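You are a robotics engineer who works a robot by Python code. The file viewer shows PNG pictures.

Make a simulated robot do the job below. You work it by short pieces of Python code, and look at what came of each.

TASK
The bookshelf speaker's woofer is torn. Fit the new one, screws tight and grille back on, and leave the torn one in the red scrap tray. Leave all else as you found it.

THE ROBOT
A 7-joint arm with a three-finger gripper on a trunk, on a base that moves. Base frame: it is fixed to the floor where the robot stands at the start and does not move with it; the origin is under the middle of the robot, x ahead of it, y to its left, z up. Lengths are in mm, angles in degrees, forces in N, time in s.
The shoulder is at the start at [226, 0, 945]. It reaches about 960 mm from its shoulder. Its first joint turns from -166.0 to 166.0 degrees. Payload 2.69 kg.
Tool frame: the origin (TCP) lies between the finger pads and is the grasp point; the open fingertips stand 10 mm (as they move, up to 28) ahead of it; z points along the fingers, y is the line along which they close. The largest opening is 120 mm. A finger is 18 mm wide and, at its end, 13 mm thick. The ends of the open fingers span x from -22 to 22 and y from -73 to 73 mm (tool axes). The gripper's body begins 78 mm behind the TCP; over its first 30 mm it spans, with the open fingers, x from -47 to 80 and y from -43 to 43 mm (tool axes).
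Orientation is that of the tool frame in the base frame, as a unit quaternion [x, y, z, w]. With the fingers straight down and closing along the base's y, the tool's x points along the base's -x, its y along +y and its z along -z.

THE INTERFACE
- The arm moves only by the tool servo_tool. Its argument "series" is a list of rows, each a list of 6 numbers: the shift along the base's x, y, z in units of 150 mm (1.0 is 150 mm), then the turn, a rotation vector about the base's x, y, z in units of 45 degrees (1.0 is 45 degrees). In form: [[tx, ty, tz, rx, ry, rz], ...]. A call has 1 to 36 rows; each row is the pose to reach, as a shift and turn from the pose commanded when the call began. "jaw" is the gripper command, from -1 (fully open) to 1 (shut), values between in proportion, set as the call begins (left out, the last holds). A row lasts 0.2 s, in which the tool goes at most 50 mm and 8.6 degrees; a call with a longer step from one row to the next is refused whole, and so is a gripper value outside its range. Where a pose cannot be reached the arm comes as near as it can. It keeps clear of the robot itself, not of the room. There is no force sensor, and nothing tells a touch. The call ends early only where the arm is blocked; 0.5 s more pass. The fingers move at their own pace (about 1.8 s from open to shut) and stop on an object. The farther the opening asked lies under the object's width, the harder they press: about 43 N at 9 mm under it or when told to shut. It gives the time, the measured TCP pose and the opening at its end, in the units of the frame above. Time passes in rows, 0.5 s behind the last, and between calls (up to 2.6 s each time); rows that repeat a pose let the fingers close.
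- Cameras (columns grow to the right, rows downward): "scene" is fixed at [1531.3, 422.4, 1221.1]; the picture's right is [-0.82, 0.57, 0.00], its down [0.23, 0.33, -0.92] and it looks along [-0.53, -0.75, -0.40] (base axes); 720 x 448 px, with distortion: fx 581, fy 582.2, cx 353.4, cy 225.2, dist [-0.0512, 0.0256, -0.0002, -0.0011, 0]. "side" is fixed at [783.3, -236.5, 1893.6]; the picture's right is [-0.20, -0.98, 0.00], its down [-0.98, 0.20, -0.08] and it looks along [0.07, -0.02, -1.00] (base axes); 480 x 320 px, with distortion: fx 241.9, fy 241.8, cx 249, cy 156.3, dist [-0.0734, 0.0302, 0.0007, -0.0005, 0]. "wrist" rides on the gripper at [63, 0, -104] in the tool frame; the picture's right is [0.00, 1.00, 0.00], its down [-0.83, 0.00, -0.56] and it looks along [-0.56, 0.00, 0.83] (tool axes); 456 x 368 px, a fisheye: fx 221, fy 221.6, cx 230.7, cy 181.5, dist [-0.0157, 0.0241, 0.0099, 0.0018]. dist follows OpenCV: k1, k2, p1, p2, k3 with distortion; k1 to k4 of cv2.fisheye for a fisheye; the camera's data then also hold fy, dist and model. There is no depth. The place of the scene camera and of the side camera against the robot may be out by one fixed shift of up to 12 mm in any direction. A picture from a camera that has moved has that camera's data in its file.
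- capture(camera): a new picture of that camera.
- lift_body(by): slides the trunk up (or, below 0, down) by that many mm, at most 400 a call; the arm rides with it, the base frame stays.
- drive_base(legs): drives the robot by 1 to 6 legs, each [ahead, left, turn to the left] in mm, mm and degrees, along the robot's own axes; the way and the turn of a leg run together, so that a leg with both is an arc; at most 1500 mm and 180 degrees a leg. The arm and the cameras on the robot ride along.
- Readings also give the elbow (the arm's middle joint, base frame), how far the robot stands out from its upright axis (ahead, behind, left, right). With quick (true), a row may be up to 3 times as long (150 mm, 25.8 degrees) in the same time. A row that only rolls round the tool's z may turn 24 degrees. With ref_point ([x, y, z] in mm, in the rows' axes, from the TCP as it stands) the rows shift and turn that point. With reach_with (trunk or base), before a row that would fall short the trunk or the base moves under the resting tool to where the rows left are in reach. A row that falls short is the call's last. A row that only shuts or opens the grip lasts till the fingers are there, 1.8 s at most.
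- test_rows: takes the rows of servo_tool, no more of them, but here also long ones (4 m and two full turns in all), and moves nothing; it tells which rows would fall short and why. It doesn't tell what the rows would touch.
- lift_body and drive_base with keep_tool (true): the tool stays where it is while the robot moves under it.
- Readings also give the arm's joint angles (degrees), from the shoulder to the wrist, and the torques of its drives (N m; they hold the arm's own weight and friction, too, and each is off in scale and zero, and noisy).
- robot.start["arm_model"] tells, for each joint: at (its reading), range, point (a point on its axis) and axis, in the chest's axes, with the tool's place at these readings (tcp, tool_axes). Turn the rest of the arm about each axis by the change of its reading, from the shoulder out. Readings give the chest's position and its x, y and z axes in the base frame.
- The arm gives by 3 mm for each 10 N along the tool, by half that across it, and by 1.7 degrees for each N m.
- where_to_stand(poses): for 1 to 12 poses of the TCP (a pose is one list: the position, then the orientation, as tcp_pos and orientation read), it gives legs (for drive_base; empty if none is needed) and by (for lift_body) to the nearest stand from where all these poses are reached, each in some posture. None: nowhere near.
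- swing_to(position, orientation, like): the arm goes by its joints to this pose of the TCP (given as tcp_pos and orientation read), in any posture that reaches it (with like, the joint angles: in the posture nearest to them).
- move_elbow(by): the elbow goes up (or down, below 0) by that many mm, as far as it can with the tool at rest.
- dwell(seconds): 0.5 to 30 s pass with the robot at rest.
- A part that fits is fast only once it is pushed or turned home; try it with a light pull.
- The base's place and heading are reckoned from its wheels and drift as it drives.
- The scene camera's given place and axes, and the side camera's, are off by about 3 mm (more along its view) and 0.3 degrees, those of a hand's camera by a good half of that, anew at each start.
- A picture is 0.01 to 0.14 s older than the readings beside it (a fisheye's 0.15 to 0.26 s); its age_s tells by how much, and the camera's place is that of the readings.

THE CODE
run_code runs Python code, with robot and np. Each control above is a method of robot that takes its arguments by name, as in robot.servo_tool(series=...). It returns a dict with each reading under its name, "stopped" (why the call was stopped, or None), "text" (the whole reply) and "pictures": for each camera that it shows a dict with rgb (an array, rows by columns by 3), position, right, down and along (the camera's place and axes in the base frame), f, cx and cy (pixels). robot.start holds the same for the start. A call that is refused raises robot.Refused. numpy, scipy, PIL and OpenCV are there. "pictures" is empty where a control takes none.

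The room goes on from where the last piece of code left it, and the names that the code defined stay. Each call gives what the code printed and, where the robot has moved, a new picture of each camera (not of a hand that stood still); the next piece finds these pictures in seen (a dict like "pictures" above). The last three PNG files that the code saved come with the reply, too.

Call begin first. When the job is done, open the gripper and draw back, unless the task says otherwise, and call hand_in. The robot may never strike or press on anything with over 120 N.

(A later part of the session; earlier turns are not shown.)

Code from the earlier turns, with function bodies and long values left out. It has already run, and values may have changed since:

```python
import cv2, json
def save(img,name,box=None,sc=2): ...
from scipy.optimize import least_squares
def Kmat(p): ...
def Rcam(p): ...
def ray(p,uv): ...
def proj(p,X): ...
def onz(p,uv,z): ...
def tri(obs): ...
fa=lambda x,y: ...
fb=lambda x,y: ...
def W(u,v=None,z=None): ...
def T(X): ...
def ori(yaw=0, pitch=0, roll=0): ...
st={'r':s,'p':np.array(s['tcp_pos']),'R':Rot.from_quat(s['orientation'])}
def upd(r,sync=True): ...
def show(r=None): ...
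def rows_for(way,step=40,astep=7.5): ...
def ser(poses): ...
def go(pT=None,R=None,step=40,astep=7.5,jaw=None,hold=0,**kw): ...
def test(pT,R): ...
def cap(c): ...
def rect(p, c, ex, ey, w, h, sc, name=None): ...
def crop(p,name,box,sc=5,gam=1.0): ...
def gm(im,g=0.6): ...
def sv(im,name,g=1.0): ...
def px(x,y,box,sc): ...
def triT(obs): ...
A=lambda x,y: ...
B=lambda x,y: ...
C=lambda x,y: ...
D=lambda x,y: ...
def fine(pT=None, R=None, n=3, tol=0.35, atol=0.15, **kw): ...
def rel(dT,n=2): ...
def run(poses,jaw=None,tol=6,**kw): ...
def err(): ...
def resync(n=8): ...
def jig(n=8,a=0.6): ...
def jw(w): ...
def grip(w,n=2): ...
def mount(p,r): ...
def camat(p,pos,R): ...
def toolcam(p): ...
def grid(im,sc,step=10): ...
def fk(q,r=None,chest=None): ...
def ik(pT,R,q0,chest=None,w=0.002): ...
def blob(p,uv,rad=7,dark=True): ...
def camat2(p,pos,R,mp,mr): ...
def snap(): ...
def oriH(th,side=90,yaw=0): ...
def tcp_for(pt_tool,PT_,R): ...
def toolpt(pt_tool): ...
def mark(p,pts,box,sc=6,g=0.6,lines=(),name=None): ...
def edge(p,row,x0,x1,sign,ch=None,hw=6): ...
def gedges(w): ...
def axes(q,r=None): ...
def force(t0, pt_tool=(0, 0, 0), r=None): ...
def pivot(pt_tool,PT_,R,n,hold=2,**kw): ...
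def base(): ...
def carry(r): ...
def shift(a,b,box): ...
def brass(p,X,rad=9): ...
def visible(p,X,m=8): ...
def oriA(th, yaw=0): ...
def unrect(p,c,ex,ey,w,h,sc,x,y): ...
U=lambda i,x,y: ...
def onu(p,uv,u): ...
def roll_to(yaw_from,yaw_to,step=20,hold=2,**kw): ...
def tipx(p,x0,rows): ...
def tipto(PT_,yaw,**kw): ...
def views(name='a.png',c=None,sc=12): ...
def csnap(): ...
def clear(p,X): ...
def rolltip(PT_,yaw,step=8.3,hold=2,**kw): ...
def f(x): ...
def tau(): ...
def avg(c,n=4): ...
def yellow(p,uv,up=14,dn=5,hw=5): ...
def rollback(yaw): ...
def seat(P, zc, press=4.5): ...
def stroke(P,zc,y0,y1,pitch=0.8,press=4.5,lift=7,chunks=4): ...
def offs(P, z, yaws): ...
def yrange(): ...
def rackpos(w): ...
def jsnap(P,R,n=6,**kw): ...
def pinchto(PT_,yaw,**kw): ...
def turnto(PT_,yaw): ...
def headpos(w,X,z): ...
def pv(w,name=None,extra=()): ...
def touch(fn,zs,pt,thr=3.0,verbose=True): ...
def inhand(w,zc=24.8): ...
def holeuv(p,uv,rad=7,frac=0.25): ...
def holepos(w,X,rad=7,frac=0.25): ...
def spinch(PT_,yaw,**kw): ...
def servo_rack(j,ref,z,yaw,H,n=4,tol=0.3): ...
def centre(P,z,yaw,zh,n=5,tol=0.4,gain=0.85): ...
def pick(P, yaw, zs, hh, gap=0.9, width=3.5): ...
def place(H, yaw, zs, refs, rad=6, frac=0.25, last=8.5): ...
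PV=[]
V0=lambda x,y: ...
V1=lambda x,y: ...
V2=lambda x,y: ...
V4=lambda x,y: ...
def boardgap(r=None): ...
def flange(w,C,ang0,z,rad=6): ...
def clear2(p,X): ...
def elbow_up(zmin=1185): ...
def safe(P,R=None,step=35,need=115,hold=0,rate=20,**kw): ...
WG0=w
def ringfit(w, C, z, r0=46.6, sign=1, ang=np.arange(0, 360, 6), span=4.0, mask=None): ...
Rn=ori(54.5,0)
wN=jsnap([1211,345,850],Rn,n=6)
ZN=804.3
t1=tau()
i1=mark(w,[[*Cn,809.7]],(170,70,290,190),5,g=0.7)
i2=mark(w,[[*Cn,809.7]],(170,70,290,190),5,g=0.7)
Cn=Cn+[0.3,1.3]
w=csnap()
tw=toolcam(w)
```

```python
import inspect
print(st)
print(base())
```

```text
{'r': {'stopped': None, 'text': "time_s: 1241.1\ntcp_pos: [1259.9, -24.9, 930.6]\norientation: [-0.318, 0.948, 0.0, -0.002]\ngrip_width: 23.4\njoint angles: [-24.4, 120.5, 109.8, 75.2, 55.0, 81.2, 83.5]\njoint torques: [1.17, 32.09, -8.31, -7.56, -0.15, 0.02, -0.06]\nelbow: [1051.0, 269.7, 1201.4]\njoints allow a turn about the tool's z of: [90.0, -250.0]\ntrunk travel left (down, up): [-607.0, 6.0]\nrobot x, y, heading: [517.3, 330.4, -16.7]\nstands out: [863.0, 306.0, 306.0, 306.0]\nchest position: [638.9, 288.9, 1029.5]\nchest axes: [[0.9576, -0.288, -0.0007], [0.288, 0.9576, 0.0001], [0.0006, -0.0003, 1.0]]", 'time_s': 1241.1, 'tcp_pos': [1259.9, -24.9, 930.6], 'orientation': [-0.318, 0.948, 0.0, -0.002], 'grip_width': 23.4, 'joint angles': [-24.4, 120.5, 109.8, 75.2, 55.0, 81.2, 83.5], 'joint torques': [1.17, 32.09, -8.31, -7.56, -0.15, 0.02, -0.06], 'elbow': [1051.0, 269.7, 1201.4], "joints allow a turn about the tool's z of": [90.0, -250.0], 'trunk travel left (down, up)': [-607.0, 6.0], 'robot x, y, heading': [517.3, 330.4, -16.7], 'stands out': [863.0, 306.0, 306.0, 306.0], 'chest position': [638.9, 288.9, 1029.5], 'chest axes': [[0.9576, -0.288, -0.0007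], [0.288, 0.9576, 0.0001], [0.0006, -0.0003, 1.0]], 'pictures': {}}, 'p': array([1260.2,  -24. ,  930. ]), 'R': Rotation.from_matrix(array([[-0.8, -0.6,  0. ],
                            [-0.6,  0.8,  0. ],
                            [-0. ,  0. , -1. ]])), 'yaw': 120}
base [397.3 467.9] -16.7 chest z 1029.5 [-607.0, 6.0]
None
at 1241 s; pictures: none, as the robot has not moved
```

```python
print(boardgap())
print(safe([1211,347.5,1020],Rn,need=85,hold=1)); show()
print(safe([1140,347.5,1020],Rn,need=85,hold=1)); show()
```

```text
[185, 211, 291]
[188, 227, 290]
t 1244.3 T [1211.2  346.3 1019.3] ypr [54.2 -0.2  0.1] grip 23.4 stopped None
   q [-24.1, 120.4, 98.2, 67.2, 58.8, 94.7, 83.9] tau [0.55, 32.31, -8.3, -6.09, -0.13, -0.01, -0.06] elbowT [ 928.6  561.5 1207.3]
[204, 231, 219]
t 1246.8 T [1139.2  347.  1019.5] ypr [54.2 -0.3 -0. ] grip 23.4 stopped None
   q [-34.4, 116.6, 83.6, 86.2, 63.6, 97.2, 71.1] tau [0.78, 26.92, -9.88, -5.55, -0.18, 0.16, 0.01] elbowT [ 908.2  618.3 1194.6]
at 1247 s; pictures: scene, wrist, side
```

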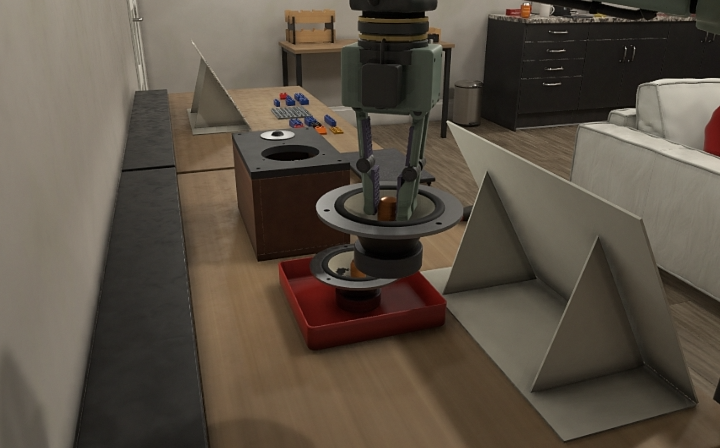

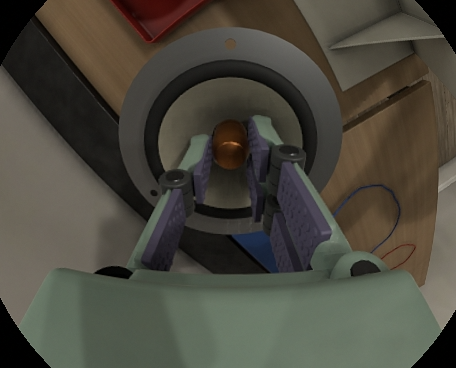

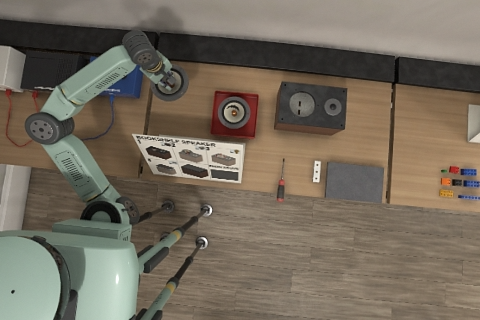

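```python
safe([1140,347.5,1030],Rn,need=85,hold=1)
carry(robot.drive_base(legs=[[0,-600,0]])); print(boardgap())
```

```text
t 1252.5 T [1143.2 -259.  1030.1] ypr [54.5 -0.   0. ] grip 23.4 stopped None
   q [-33.7, 115.1, 81.1, 84.9, 65.2, 100.1, 70.7] tau [0.28, 27.53, -10.29, -5.22, -0.11, 0.12, -0.04] elbowT [ 913.6   10.2 1188.6]
base [ 399.6 -144.9] -16.7 chest z 1030.1 [-608.0, 5.0]
[173, 184, 370]
at 1253 s; pictures: scene, wrist, side
```

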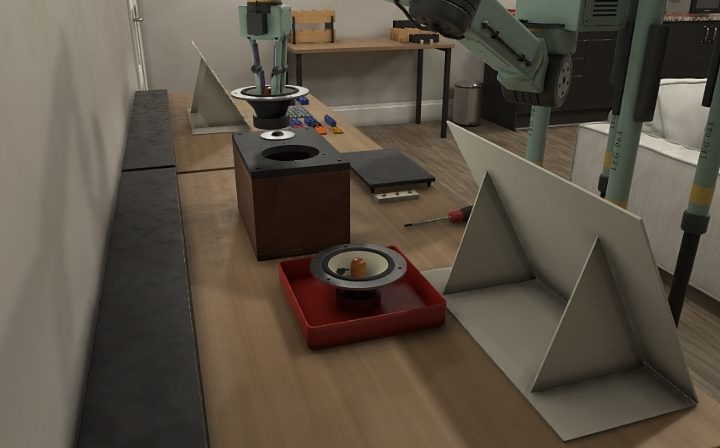

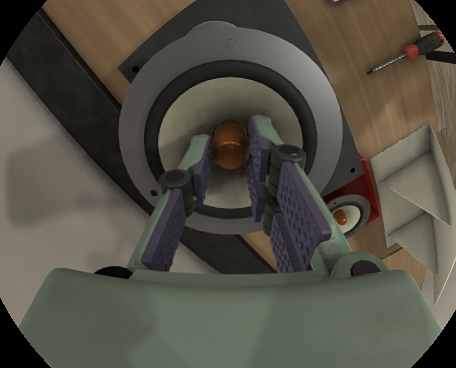

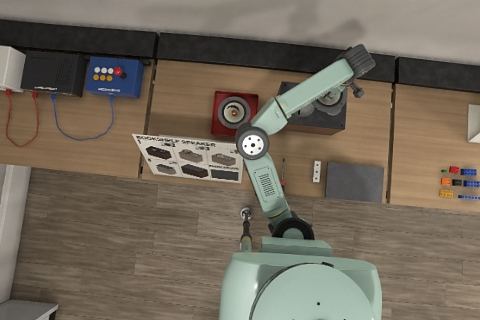

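```python
carry(robot.drive_base(legs=[[-96,-158,0]])); print(boardgap())
R89=ori(89.25,0)
for P in ([1132,-189.5,1030],[1132,-189.5,932],[1132,-60,1030]):
    print(test(P,R89))
```

```text
t 1254.7 T [1049.3 -420.4 1031.6] ypr [54.4 -0.3 -0. ] grip 23.4 stopped None
   q [-33.7, 115.1, 81.1, 84.9, 65.2, 100.1, 70.7] tau [0.72, 28.17, -10.37, -5.03, -0.07, 0.13, -0.1] elbowT [ 818.4 -148.5 1185.9]
base [ 308.7 -308.6] -16.6 chest z 1031.5 [-608.0, 5.0]
[280, 280, 474]
every row is in reach
every row is in reach
every row is in reach
at 1255 s; pictures: scene, wrist, side
```

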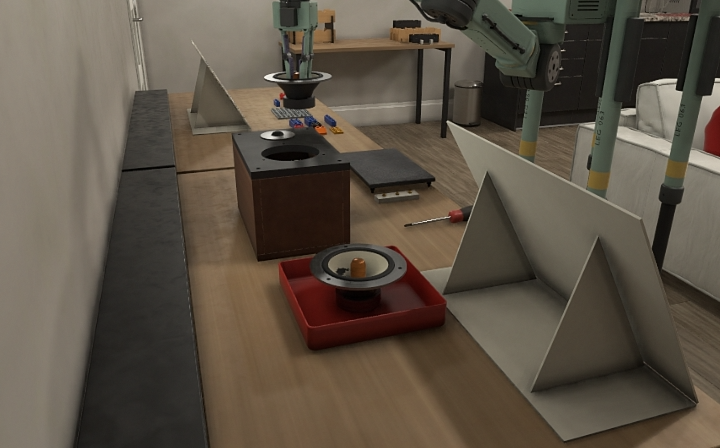

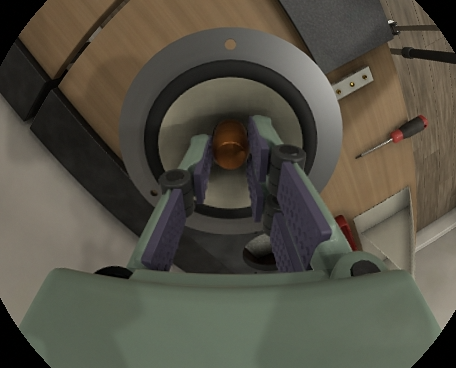

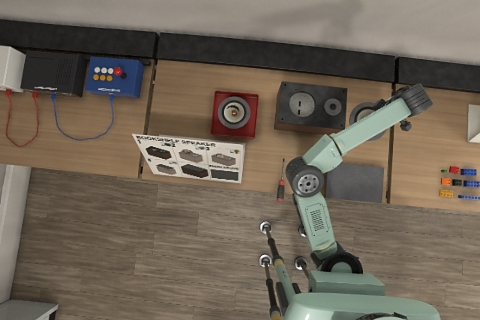

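```python
print(test([970,-140,1020],R89))
print(safe([970,-140,1020],R89,need=100,hold=2)); jig(6); show()
w1=csnap()
TH=[np.array(x) for x in ([1132.5,-254.5,909.7],[1190,-158,909.7],[1077,-156.3,909.7])]
GH=[np.array(x) for x in ([1207.5,-111,909.7],[1061,-109,909.7],[1057,-359,909.7],[1204,-360,909.7])]
for X in TH+GH: print(X,proj(w1,W(X)))
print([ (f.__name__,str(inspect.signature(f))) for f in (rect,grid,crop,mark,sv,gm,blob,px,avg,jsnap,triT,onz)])
```

```text
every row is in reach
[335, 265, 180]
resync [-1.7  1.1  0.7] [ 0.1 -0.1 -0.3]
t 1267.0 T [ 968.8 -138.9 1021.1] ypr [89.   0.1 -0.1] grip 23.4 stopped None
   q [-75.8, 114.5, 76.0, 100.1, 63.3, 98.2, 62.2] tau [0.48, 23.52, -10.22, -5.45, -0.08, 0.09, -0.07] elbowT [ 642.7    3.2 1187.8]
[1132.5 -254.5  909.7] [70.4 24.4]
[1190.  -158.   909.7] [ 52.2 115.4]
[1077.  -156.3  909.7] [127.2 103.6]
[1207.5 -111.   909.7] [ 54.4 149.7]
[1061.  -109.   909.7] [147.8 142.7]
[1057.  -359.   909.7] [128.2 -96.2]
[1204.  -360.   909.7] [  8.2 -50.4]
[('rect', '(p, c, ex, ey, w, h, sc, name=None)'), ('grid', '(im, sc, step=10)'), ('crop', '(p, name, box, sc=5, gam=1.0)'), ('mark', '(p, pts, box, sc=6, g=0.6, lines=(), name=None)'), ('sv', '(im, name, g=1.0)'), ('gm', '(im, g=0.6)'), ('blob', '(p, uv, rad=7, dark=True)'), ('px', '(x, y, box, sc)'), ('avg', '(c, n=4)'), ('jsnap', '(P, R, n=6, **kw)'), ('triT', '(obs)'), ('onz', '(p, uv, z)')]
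at 1267 s; pictures: scene, wrist, side
```

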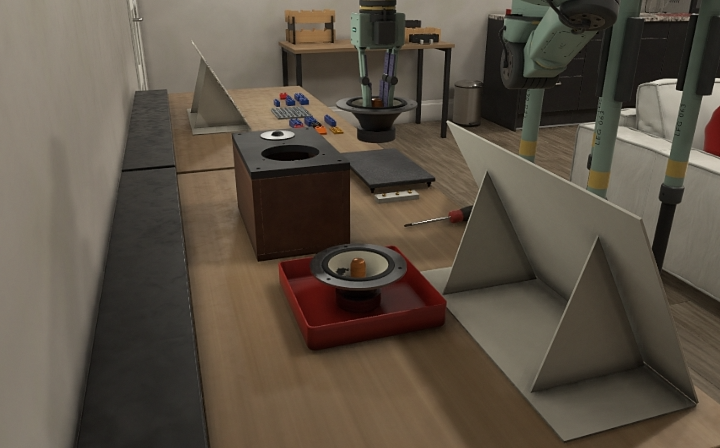

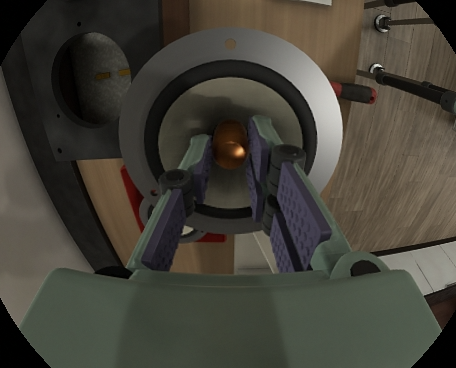

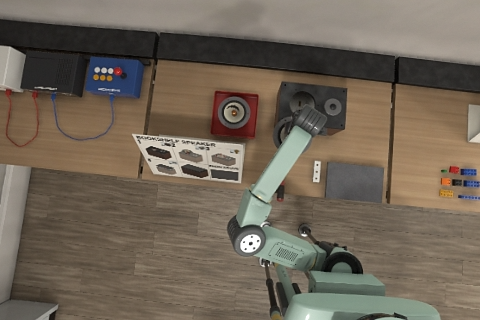

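```python
w1=camat(avg('wrist',4),st['p'],st['R'])
for uv in [(79,23),(58,116),(59,150)]:
    q=holeuv(w1,np.array(uv,float),5,0.4); print(q,T(onz(w1,q,909.7)))
crop(w1,'a.png',(20,0,180,180),5,0.6)
R0=ori(0,0)
print(test([1132,-340,1020],ori(179.25,0)))
```

```text
[78.6 23.8] [1121.9 -252.4  909.7]
[ 57.9 115.5] [1179.9 -156.4  909.7]
[ 59.3 150.2] [1198.4 -109.5  909.7]
every row is in reach
at 1267 s; pictures: scene, wrist, side, a.png
```

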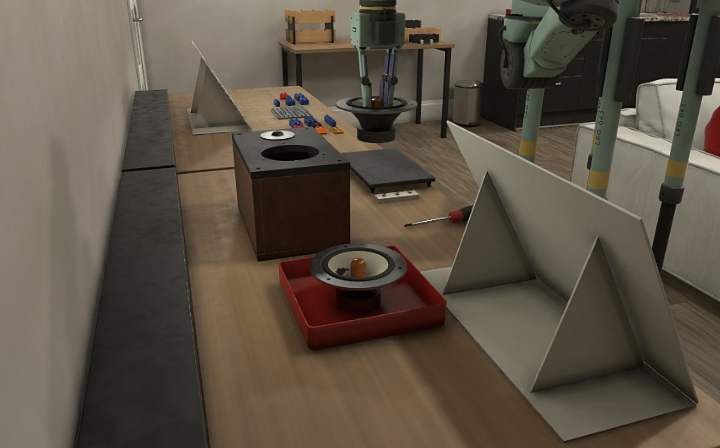

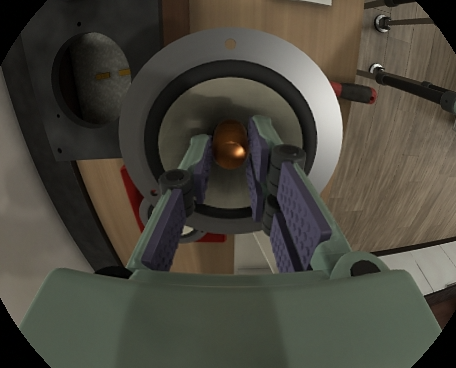

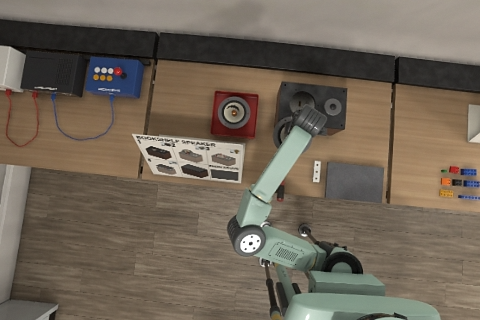

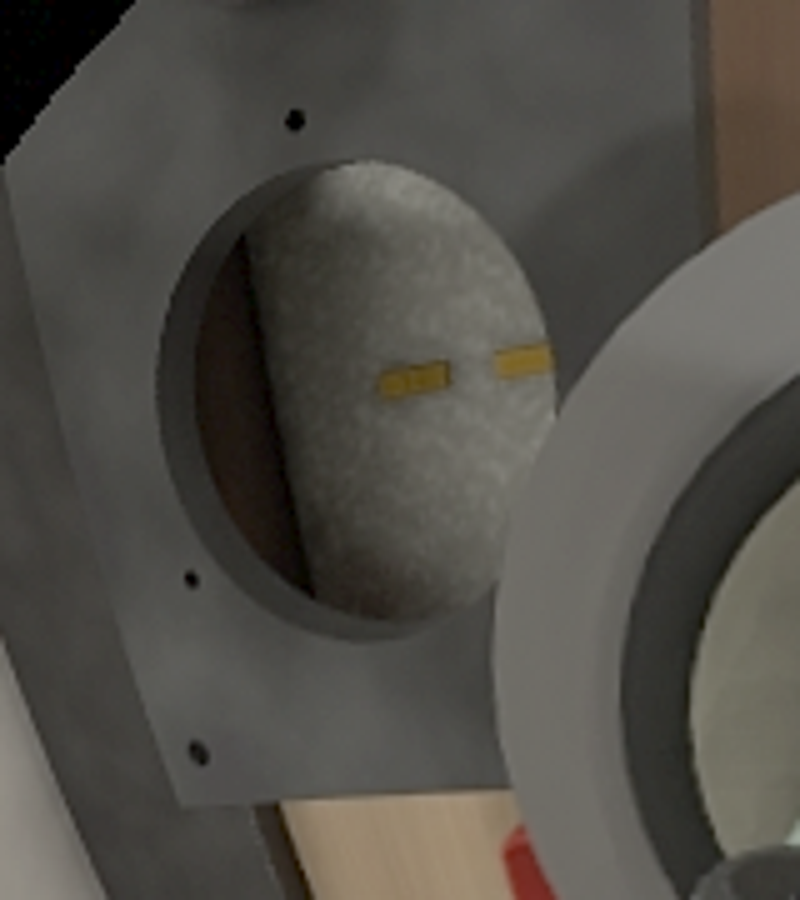

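```python
C=np.array([1122.7,-187.6])
print(safe([*C,1020],R89,need=100,hold=2)); jig(6); show()
w2=camat(avg('wrist',4),st['p'],st['R'])
d=np.array([-10,2,0]); 
for X in GH: print(X+d,proj(w2,W(X+d)))
crop(w2,'a.png',(80,0,380,260),3,0.6)
s=avg('scene',3); crop(s,'b.png',(220,60,360,190),6,0.7)
```

```text
[256, 249, 301]
resync [ 1.4 -1.2 -1.3] [0.1 0.2 0.3]
t 1275.2 T [1124.3 -188.7 1019. ] ypr [89.5  0.   0.3] grip 23.4 stopped None
   q [-45.9, 114.6, 90.0, 65.8, 67.3, 100.0, 69.2] tau [0.8, 32.75, -9.09, -5.07, -0.05, 0.08, -0.03] elbowT [ 782.4  -91.5 1180. ]
[1197.5 -109.   909.7] [168.9 180.3]
[1051.  -107.   909.7] [290.9 180.7]
[1047.  -357.   909.7] [314.3 -50.4]
[1194.  -358.   909.7] [150.2 -51.6]
at 1275 s; pictures: scene, wrist, side, a.png, b.png
```

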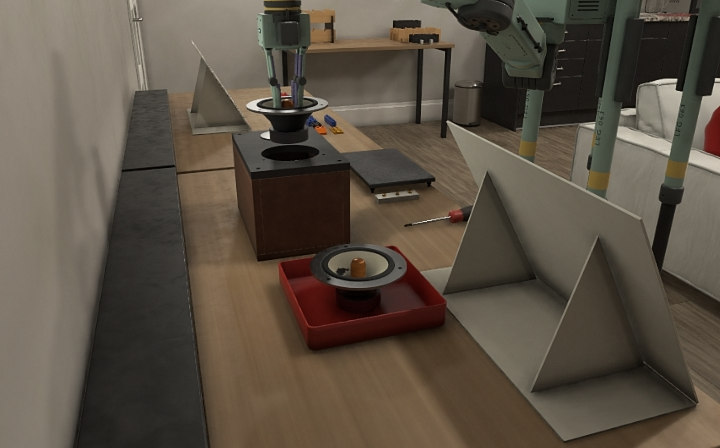

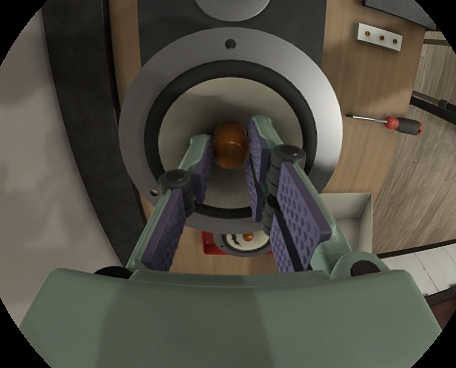

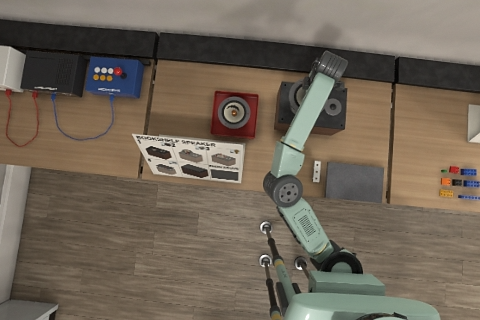

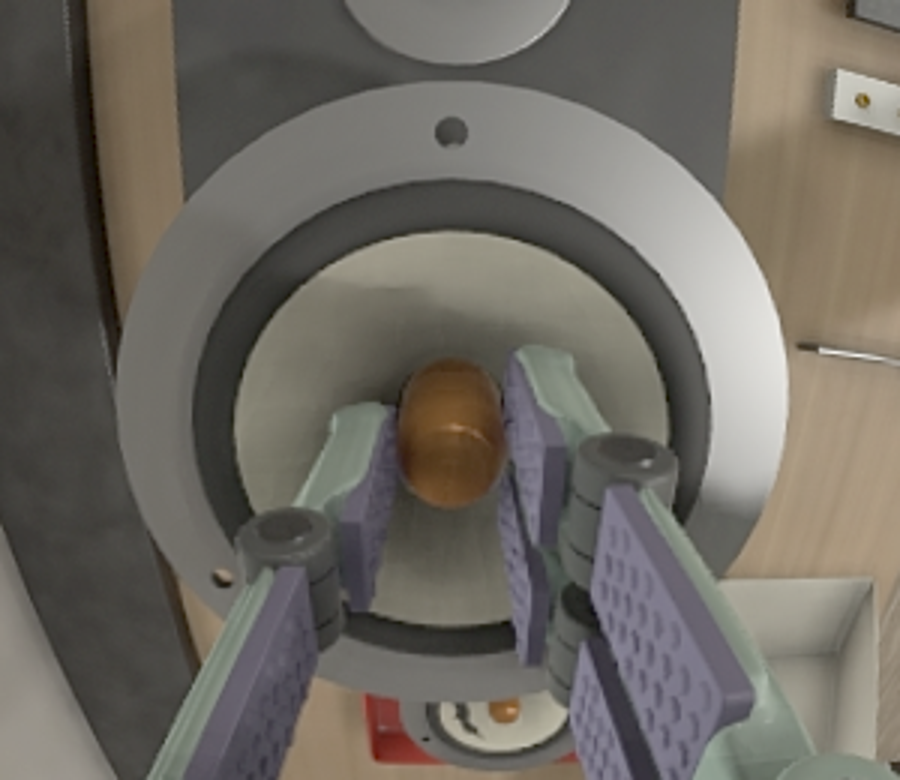

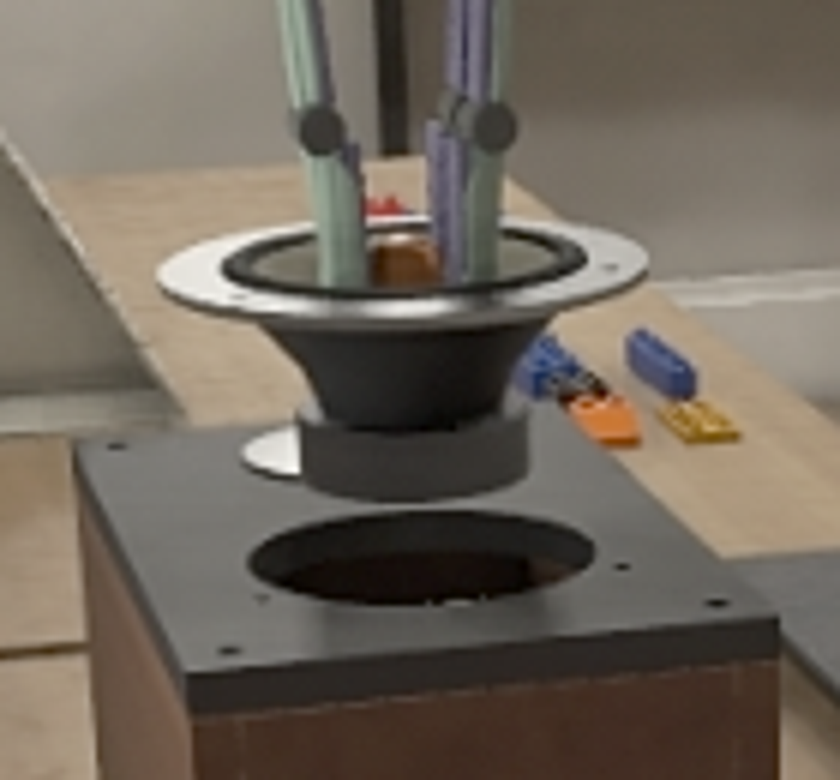

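```python
C=np.array([1122.9,-187.6])
go([*C,1000],R89,step=10,hold=2); t0=tau(); print(err())
for z in (985,970,958,950,944):
    go([*C,z],R89,step=5,hold=1); print(z,err(),force(t0))
jig(6); show()
w3=camat(avg('wrist',5),st['p'],st['R'])
crop(w3,'a.png',(200,15,262,72),14,0.6)
s=avg('scene',3); crop(s,'b.png',(220,90,360,190),6,0.7)
print(proj(w3,W([1121.9,-252.4,909.7])))
```

```text
(array([-0.8,  0.6,  1.3]), array([-0.1, -0.2,  0.3]))
985 (array([-1.2,  1.8, -0.1]), array([-0.1, -0.3,  0.2])) [0.3 0.1 1. ]
970 (array([-0.8,  0.2,  0.2]), array([-0.1, -0.3,  0.2])) [0.2 0.1 2.1]
958 (array([0.1, 0. , 0. ]), array([-0.1, -0.3,  0.2])) [ 0.1 -0.   2.4]
950 (array([0.8, 1.2, 0.8]), array([-0.1, -0.3,  0.2])) [ 0.5 -0.1  0.9]
944 (array([ 0.4, -0.2,  0.5]), array([-0.1, -0.3,  0.2])) [ 0.8 -0.1  1.5]
resync [ 0.4 -0.1  0.3] [-0.1 -0.3  0.2]
t 1283.8 T [1123.5 -187.6  944.5] ypr [89.4 -0.1 -0.3] grip 23.4 stopped None
   q [-48.9, 109.4, 92.5, 73.7, 70.8, 92.8, 66.2] tau [0.47, 33.23, -10.43, -4.44, -0.05, 0.02, -0.05] elbowT [ 782.6  -70.1 1151.8]
[231.8  47.6]
at 1284 s; pictures: scene, wrist, side, a.png, b.png
```

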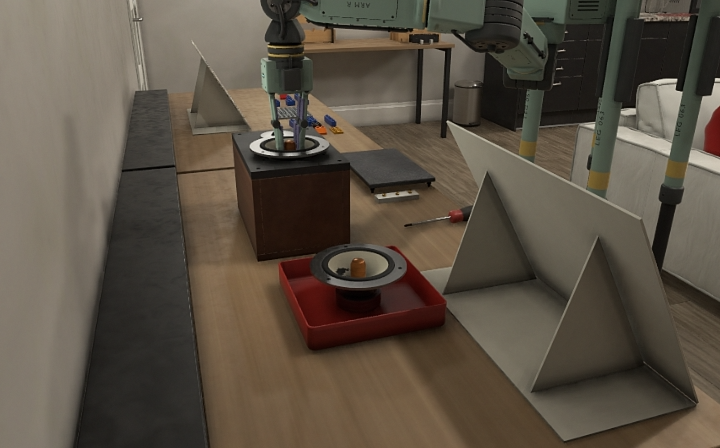

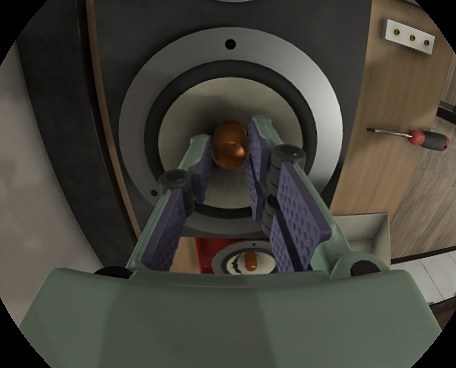

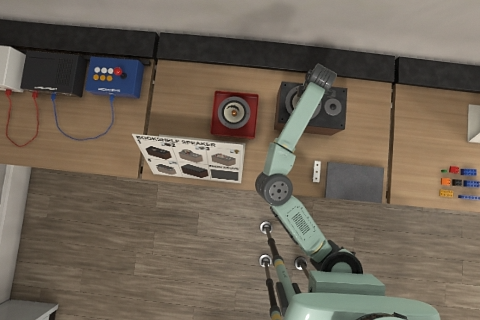

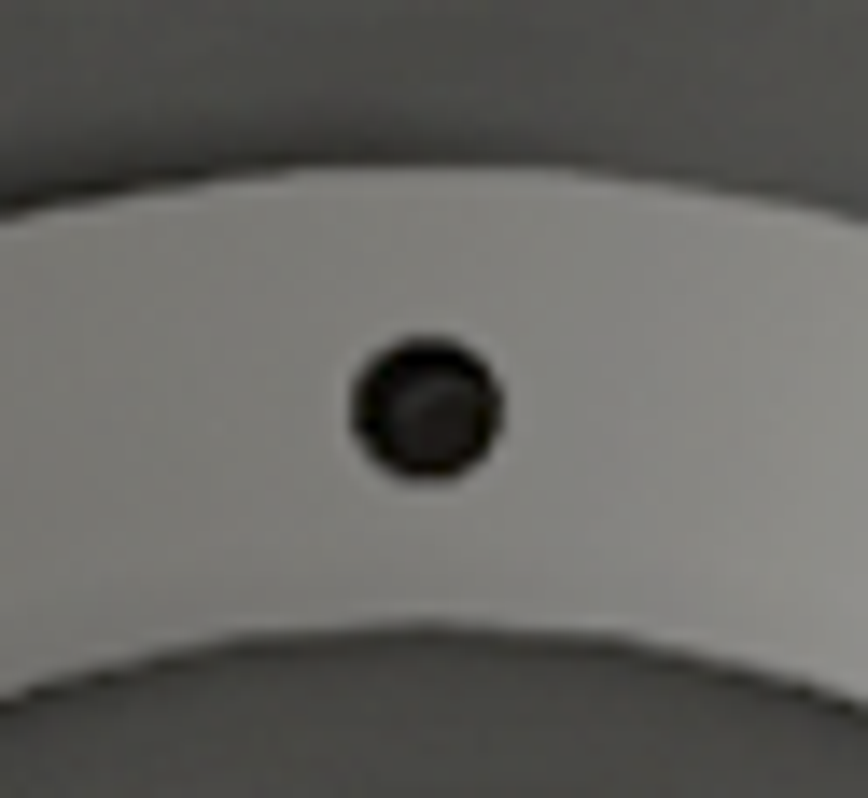

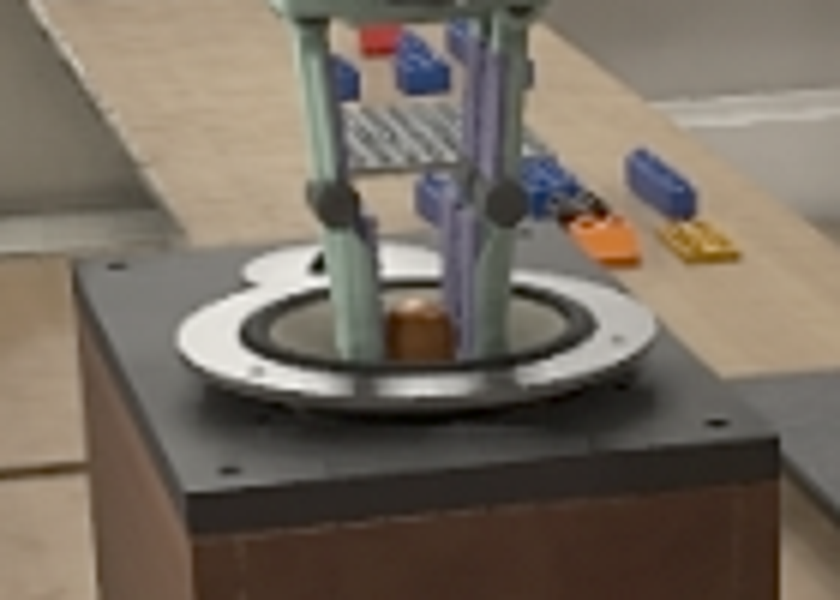

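```python
def holeview(w,c=(230.5,44),h=10,sc=24,mx=70):
    x0,y0=int(round(c[0]))-h,int(round(c[1]))-h
    a=w['rgb'][y0:y0+2*h+1,x0:x0+2*h+1].astype(np.float32).mean(2)
    a=cv2.resize(a,None,fx=sc,fy=sc,interpolation=cv2.INTER_CUBIC)
    return (np.clip(a/mx,0,1)**0.7*255).astype(np.uint8)
ims=[holeview(w2,mx=120),holeview(w3)]
for z in (940,935.5):
    go([*C,z],R89,step=2,hold=2); print(z,err(),force(t0))
    w4=camat(avg('wrist',6),st['p'],st['R']); ims.append(holeview(w4))
from PIL import Image
Image.fromarray(np.vstack([np.hstack(ims[:2]),np.hstack(ims[2:])])).save('a.png')
crop(w4,'b.png',(90,0,370,260),3,0.5)
for X in GH: print(X+d,proj(w4,W(X+d)))
```

```text
940 (array([ 0.5,  1.1, -1.5]), array([ 0.1,  0.2, -0.3])) [ 0.3 -0.   2.8]
935.5 (array([-0.2,  2.1, -0.4]), array([ 0.1,  0.2, -0.3])) [ 0.3 -0.   2.6]
[1197.5 -109.   909.7] [149.2 230.3]
[1051.  -107.   909.7] [309.9 230.7]
[1047.  -357.   909.7] [ 362.2 -109.3]
[1194.  -358.   909.7] [  99.5 -108.8]
at 1286 s; pictures: scene, wrist, side, a.png, b.png
```

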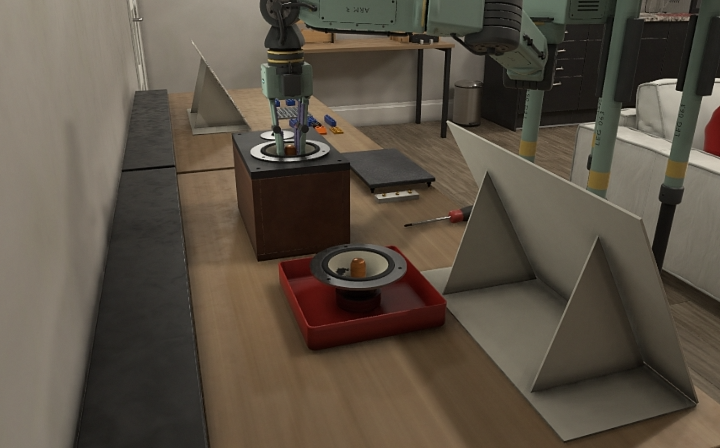

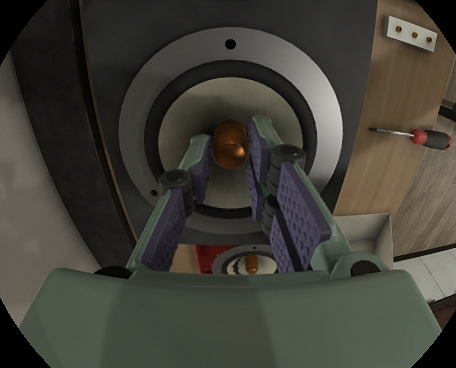

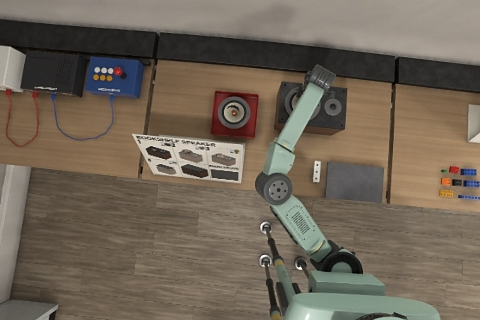

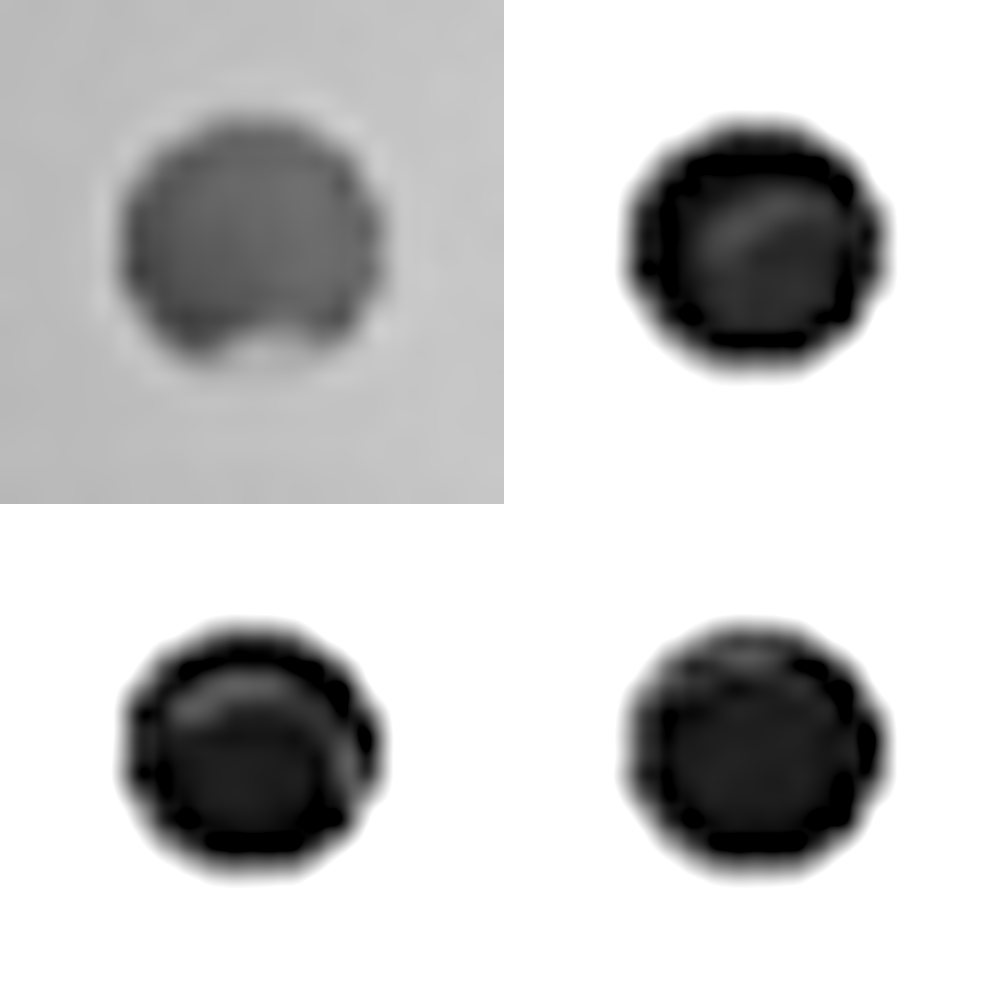

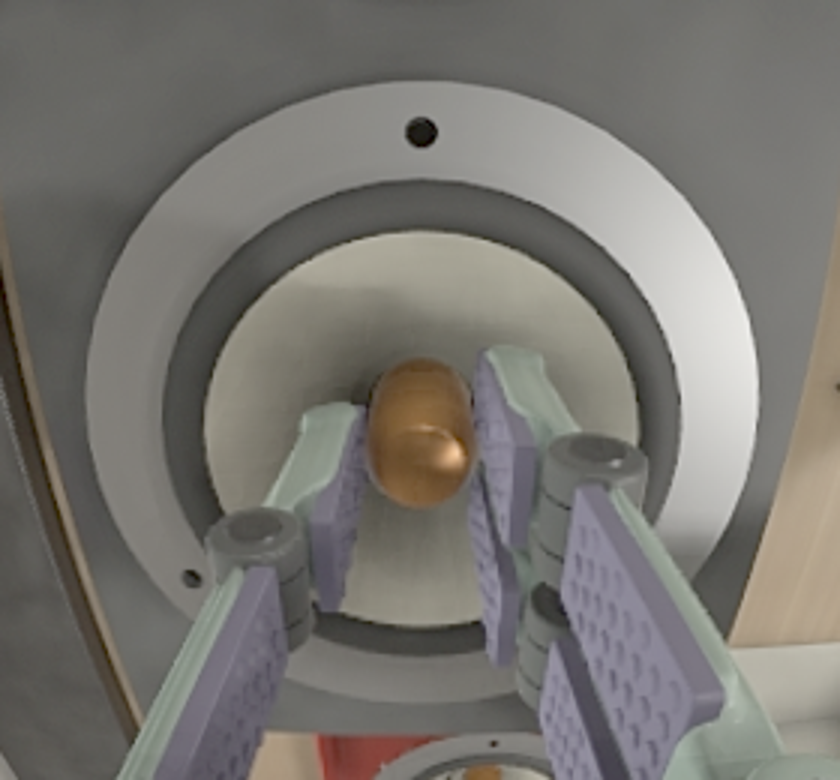

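```python
go([*C,934.5],R89,step=2,hold=2)
ims=[];WS=[]
for dd in [(0,0),(1.5,0),(-1.5,0),(0,1.5),(0,-1.5),(0,0)]:
    go([*(C+dd),934.5],R89,step=2,hold=3); 
    w=camat(avg('wrist',6),st['p'],st['R']); WS.append(w); ims.append(holeview(w,h=8,sc=20,mx=50)); print(dd,err(),force(t0))
Image.fromarray(np.vstack([np.hstack(ims[:3]),np.hstack(ims[3:])])).save('a.png')
def edge_u(w,u0,vs,z,sign,span=6):
    g=w['rgb'].astype(np.float32); g=g[...,0]
    out=[]
    for v in vs:
        uu=np.arange(u0-span,u0+span+.01,0.2); uv=proj(w,W(np.c_[uu,np.full(len(uu),v),np.full(len(uu),z)])).astype(np.float32)
        if uv[:,1].min()<1: continue
        pr=cv2.remap(g,uv[None,:,0],uv[None,:,1],cv2.INTER_LINEAR)[0]; dv=np.diff(pr)*sign; i=np.argmax(dv)
        if i<5 or i>len(dv)-6: continue
        ww=np.clip(dv[i-5:i+6],0,None); out.append([(ww*(uu[i-5:i+6]+.1)).sum()/ww.sum(),v,dv[i]])
    return np.array(out)
w=WS[-1]
for u0,sg in ((1033.5,-1),(1212,1)):
    e=edge_u(w,u0,np.arange(-280,-120,8.),909.7,sg); print(e.round(1).tolist()); k=np.polyfit(e[:,1]+187.6,e[:,0],1); print(u0,k,np.degrees(np.arctan(-k[0])))
print(ringfit(w,C,934.5-19.9+2.0))
```

```text
(0, 0) (array([-0. ,  1.1, -0.6]), array([ 0.1,  0.2, -0.3])) [ 0.4 -0.1  2.2]
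(1.5, 0) (array([-1.9,  0.7, -0.7]), array([ 0.1,  0.2, -0.3])) [ 0.6 -0.1  0.8]
(-1.5, 0) (array([ 1.4,  2.4, -0.8]), array([-0.1, -0.1, -0.2])) [-4.8  1.7  1.4]
(0, 1.5) (array([-0.4,  0.6,  0.3]), array([ 0.1,  0.2, -0.3])) [ 0.5 -0.1  1.9]
(0, -1.5) (array([-1. ,  2.5, -0.3]), array([ 0.2,  0.3, -0.3])) [ 0.6 -2.5  1.1]
(0, 0) (array([-0.1,  0.5,  1.1]), array([ 0.1,  0.2, -0.3])) [0.2 0.1 1.8]
[[1034.9, -280.0, 16.4], [1035.0, -272.0, 10.9], [1035.1, -264.0, 15.0], [1035.1, -256.0, 8.6], [1035.1, -248.0, 3.2], [1035.4, -240.0, 4.1], [1035.3, -232.0, 4.3], [1035.3, -224.0, 4.6], [1035.5, -216.0, 3.8], [1035.7, -208.0, 5.4], [1035.5, -200.0, 4.8], [1035.6, -192.0, 4.8], [1036.0, -184.0, 5.8], [1035.7, -176.0, 9.5], [1036.0, -168.0, 17.0], [1036.1, -160.0, 13.0], [1036.0, -152.0, 17.7], [1036.3, -144.0, 16.4], [1036.1, -136.0, 15.5], [1035.7, -128.0, 3.1]]
1033.5 [   0.  1035.7] -0.48184609239834464
[[1215.5, -280.0, 1.2], [1216.1, -272.0, 0.9], [1215.9, -264.0, 1.5], [1216.2, -256.0, 0.6], [1216.6, -248.0, 0.9], [1212.3, -240.0, 2.3], [1212.5, -232.0, 2.3], [1212.8, -224.0, 3.8], [1212.8, -216.0, 2.9], [1213.0, -208.0, 2.6], [1213.0, -200.0, 1.8], [1213.2, -192.0, 6.6], [1213.1, -184.0, 6.1], [1213.2, -176.0, 5.6], [1213.2, -168.0, 4.8], [1213.2, -160.0, 5.4], [1213.7, -152.0, 4.1], [1213.7, -144.0, 4.0], [1213.5, -136.0, 2.7], [1213.8, -128.0, 3.0]]
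1212 [  -0.  1213.6] 0.8738144885407323
(array([1122.8, -189.6,   46. ]), 45, np.float64(0.08))
at 1293 s; pictures: scene, wrist, side, a.png
```

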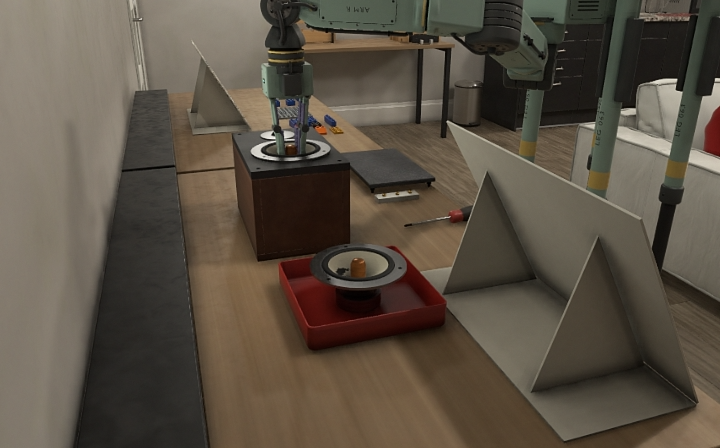

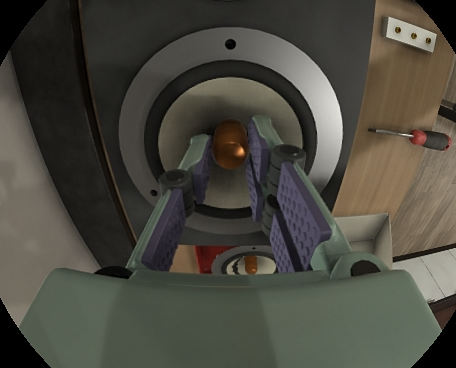

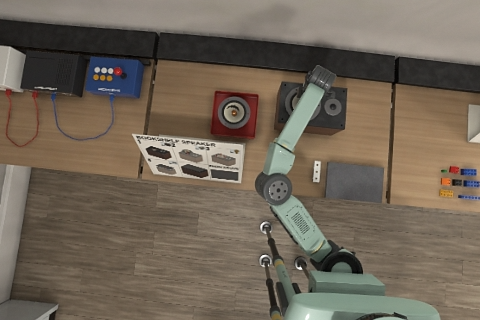

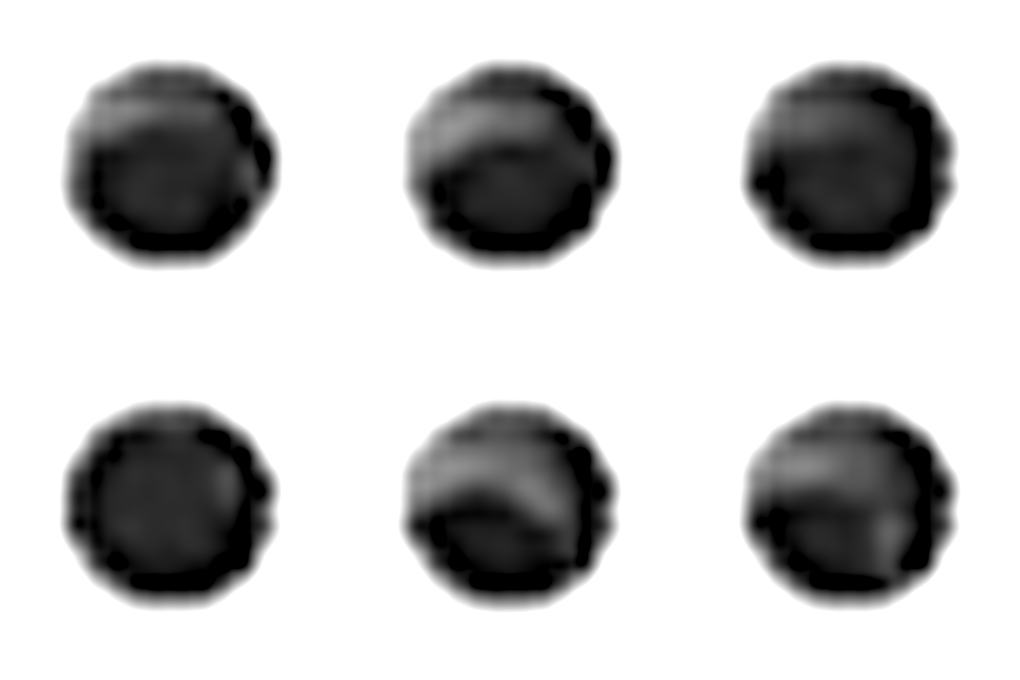

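```python
def probe(C,dv,z,R,mx=5,thr=2.0,step=0.5):
    dv=np.array(dv,float); go([*C,z],R,step=2,hold=2); ta=tau(); out=[]
    for s in np.arange(step,mx+.01,step):
        go([*(C+dv*s),z],R,step=2,hold=2); F=force(ta); out.append((s,float(F[:2]@dv)))
        if F[:2]@dv>thr: break
    go([*C,z],R,step=2,hold=2)
    return out
C=np.array([1123.9,-186.3])
for dv in [(1,0),(-1,0),(0,1),(0,-1)]:
    print(dv,probe(C,dv,934.5,R89))
w=camat(avg('wrist',6),st['p'],st['R'])
rf=ringfit(w,C,934.5-19.9); hp=holepos(w,np.array([C[0]-0.85,C[1]-65,934.5-19.9]),7,0.5); print(rf,hp,np.degrees(np.arctan2(hp[1]-rf[0][1],hp[0]-rf[0][0])))
Image.fromarray(holeview(w,h=8,sc=30,mx=50)).save('a.png')
```

```text
(1, 0) [(np.float64(0.5), -0.1), (np.float64(1.0), 0.2), (np.float64(1.5), 0.6), (np.float64(2.0), 0.7), (np.float64(2.5), 7.0)]
(-1, 0) [(np.float64(0.5), -0.1), (np.float64(1.0), 0.0), (np.float64(1.5), -0.2), (np.float64(2.0), 3.4)]
(0, 1) [(np.float64(0.5), -0.2), (np.float64(1.0), 0.0), (np.float64(1.5), 0.0), (np.float64(2.0), 1.4), (np.float64(2.5), 2.4)]
(0, -1) [(np.float64(0.5), 0.0), (np.float64(1.0), 0.1), (np.float64(1.5), 0.1), (np.float64(2.0), 0.9), (np.float64(2.5), 1.3), (np.float64(3.0), 3.1)]
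(array([1123.8, -187.4,   46.8]), 45, np.float64(0.07)) [1123.1 -252.9  914.6] -90.6217907126147
at 1313 s; pictures: scene, wrist, side, a.png
```

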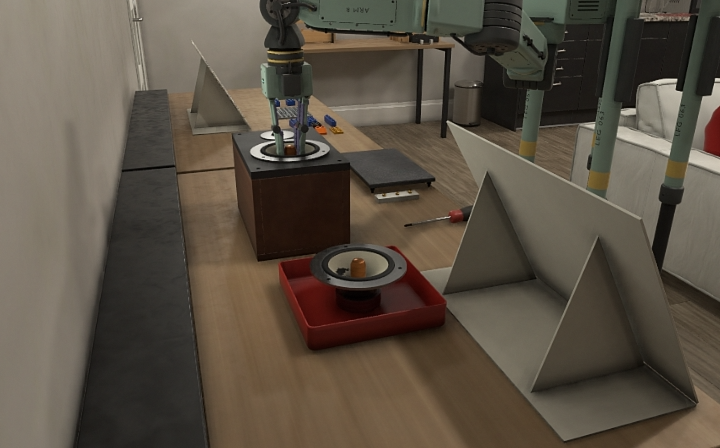

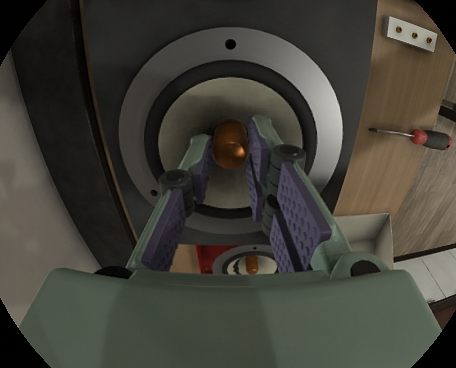

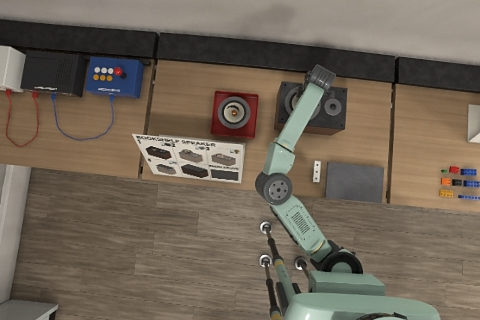

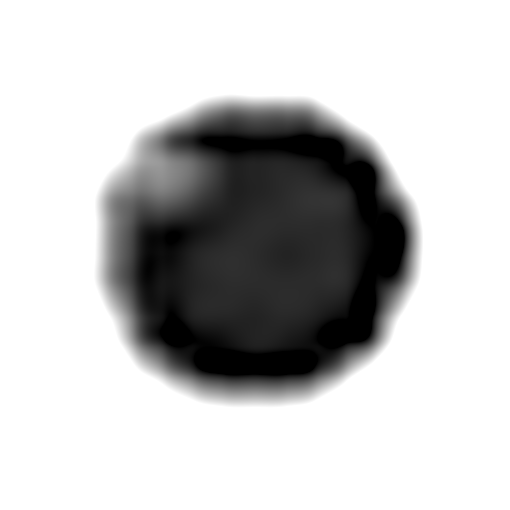

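```python
C=np.array([1123.9,-186.2])
go([*C,934.5],R89,step=2,hold=2); t0=tau()
for z in np.arange(934,928.9,-0.7):
    go([*C,z],R89,step=2,hold=2); F=force(t0); print(round(z,1),err(),F,T(st['r']['tcp_pos']))
    if F[2]<-7.5: break
w5=camat(avg('wrist',6),st['p'],st['R'])
Image.fromarray(holeview(w5,h=8,sc=30,mx=50)).save('a.png')
s=avg('scene',3); crop(s,'b.png',(220,90,360,190),6,0.7)
```

```text
934.0 (array([-0.8,  0.9, -0.1]), array([ 0.1,  0.2, -0.3])) [ 0.2 -0.  -0.3] [1123.1 -185.3  933.9]
933.3 (array([0.4, 0.8, 0.2]), array([ 0.1,  0.2, -0.3])) [-0.1  0.1 -0.3] [1124.3 -185.4  933.5]
932.6 (array([0.4, 0.8, 0.9]), array([ 0.1,  0.2, -0.3])) [-0.4 -0.  -0.5] [1124.3 -185.4  933.5]
931.9 (array([-2. ,  0.8,  1.3]), array([ 0.1, -0.1, -0.3])) [-0.1 -0.1 -1.9] [1121.9 -185.4  933.2]
931.2 (array([-1.5,  0.9,  1.9]), array([ 0. , -0.2, -0.3])) [ 1.2 -0.1 -3.8] [1122.4 -185.3  933.1]
930.5 (array([-1.4,  1.3,  3.4]), array([ 0.1, -0.1, -0.3])) [-1.1  0.1 -6.8] [1122.5 -184.9  933.9]
929.8 (array([-1.4,  1.3,  4.1]), array([ 0.2,  0. , -0.4])) [-1.1  0.  -7.2] [1122.5 -184.9  933.9]
929.1 (array([-1.4,  1.2,  4.8]), array([ 0.2,  0. , -0.4])) [ -1.8  -0.1 -10. ] [1122.5 -185.   933.9]
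at 1319 s; pictures: scene, wrist, side, a.png, b.png
```

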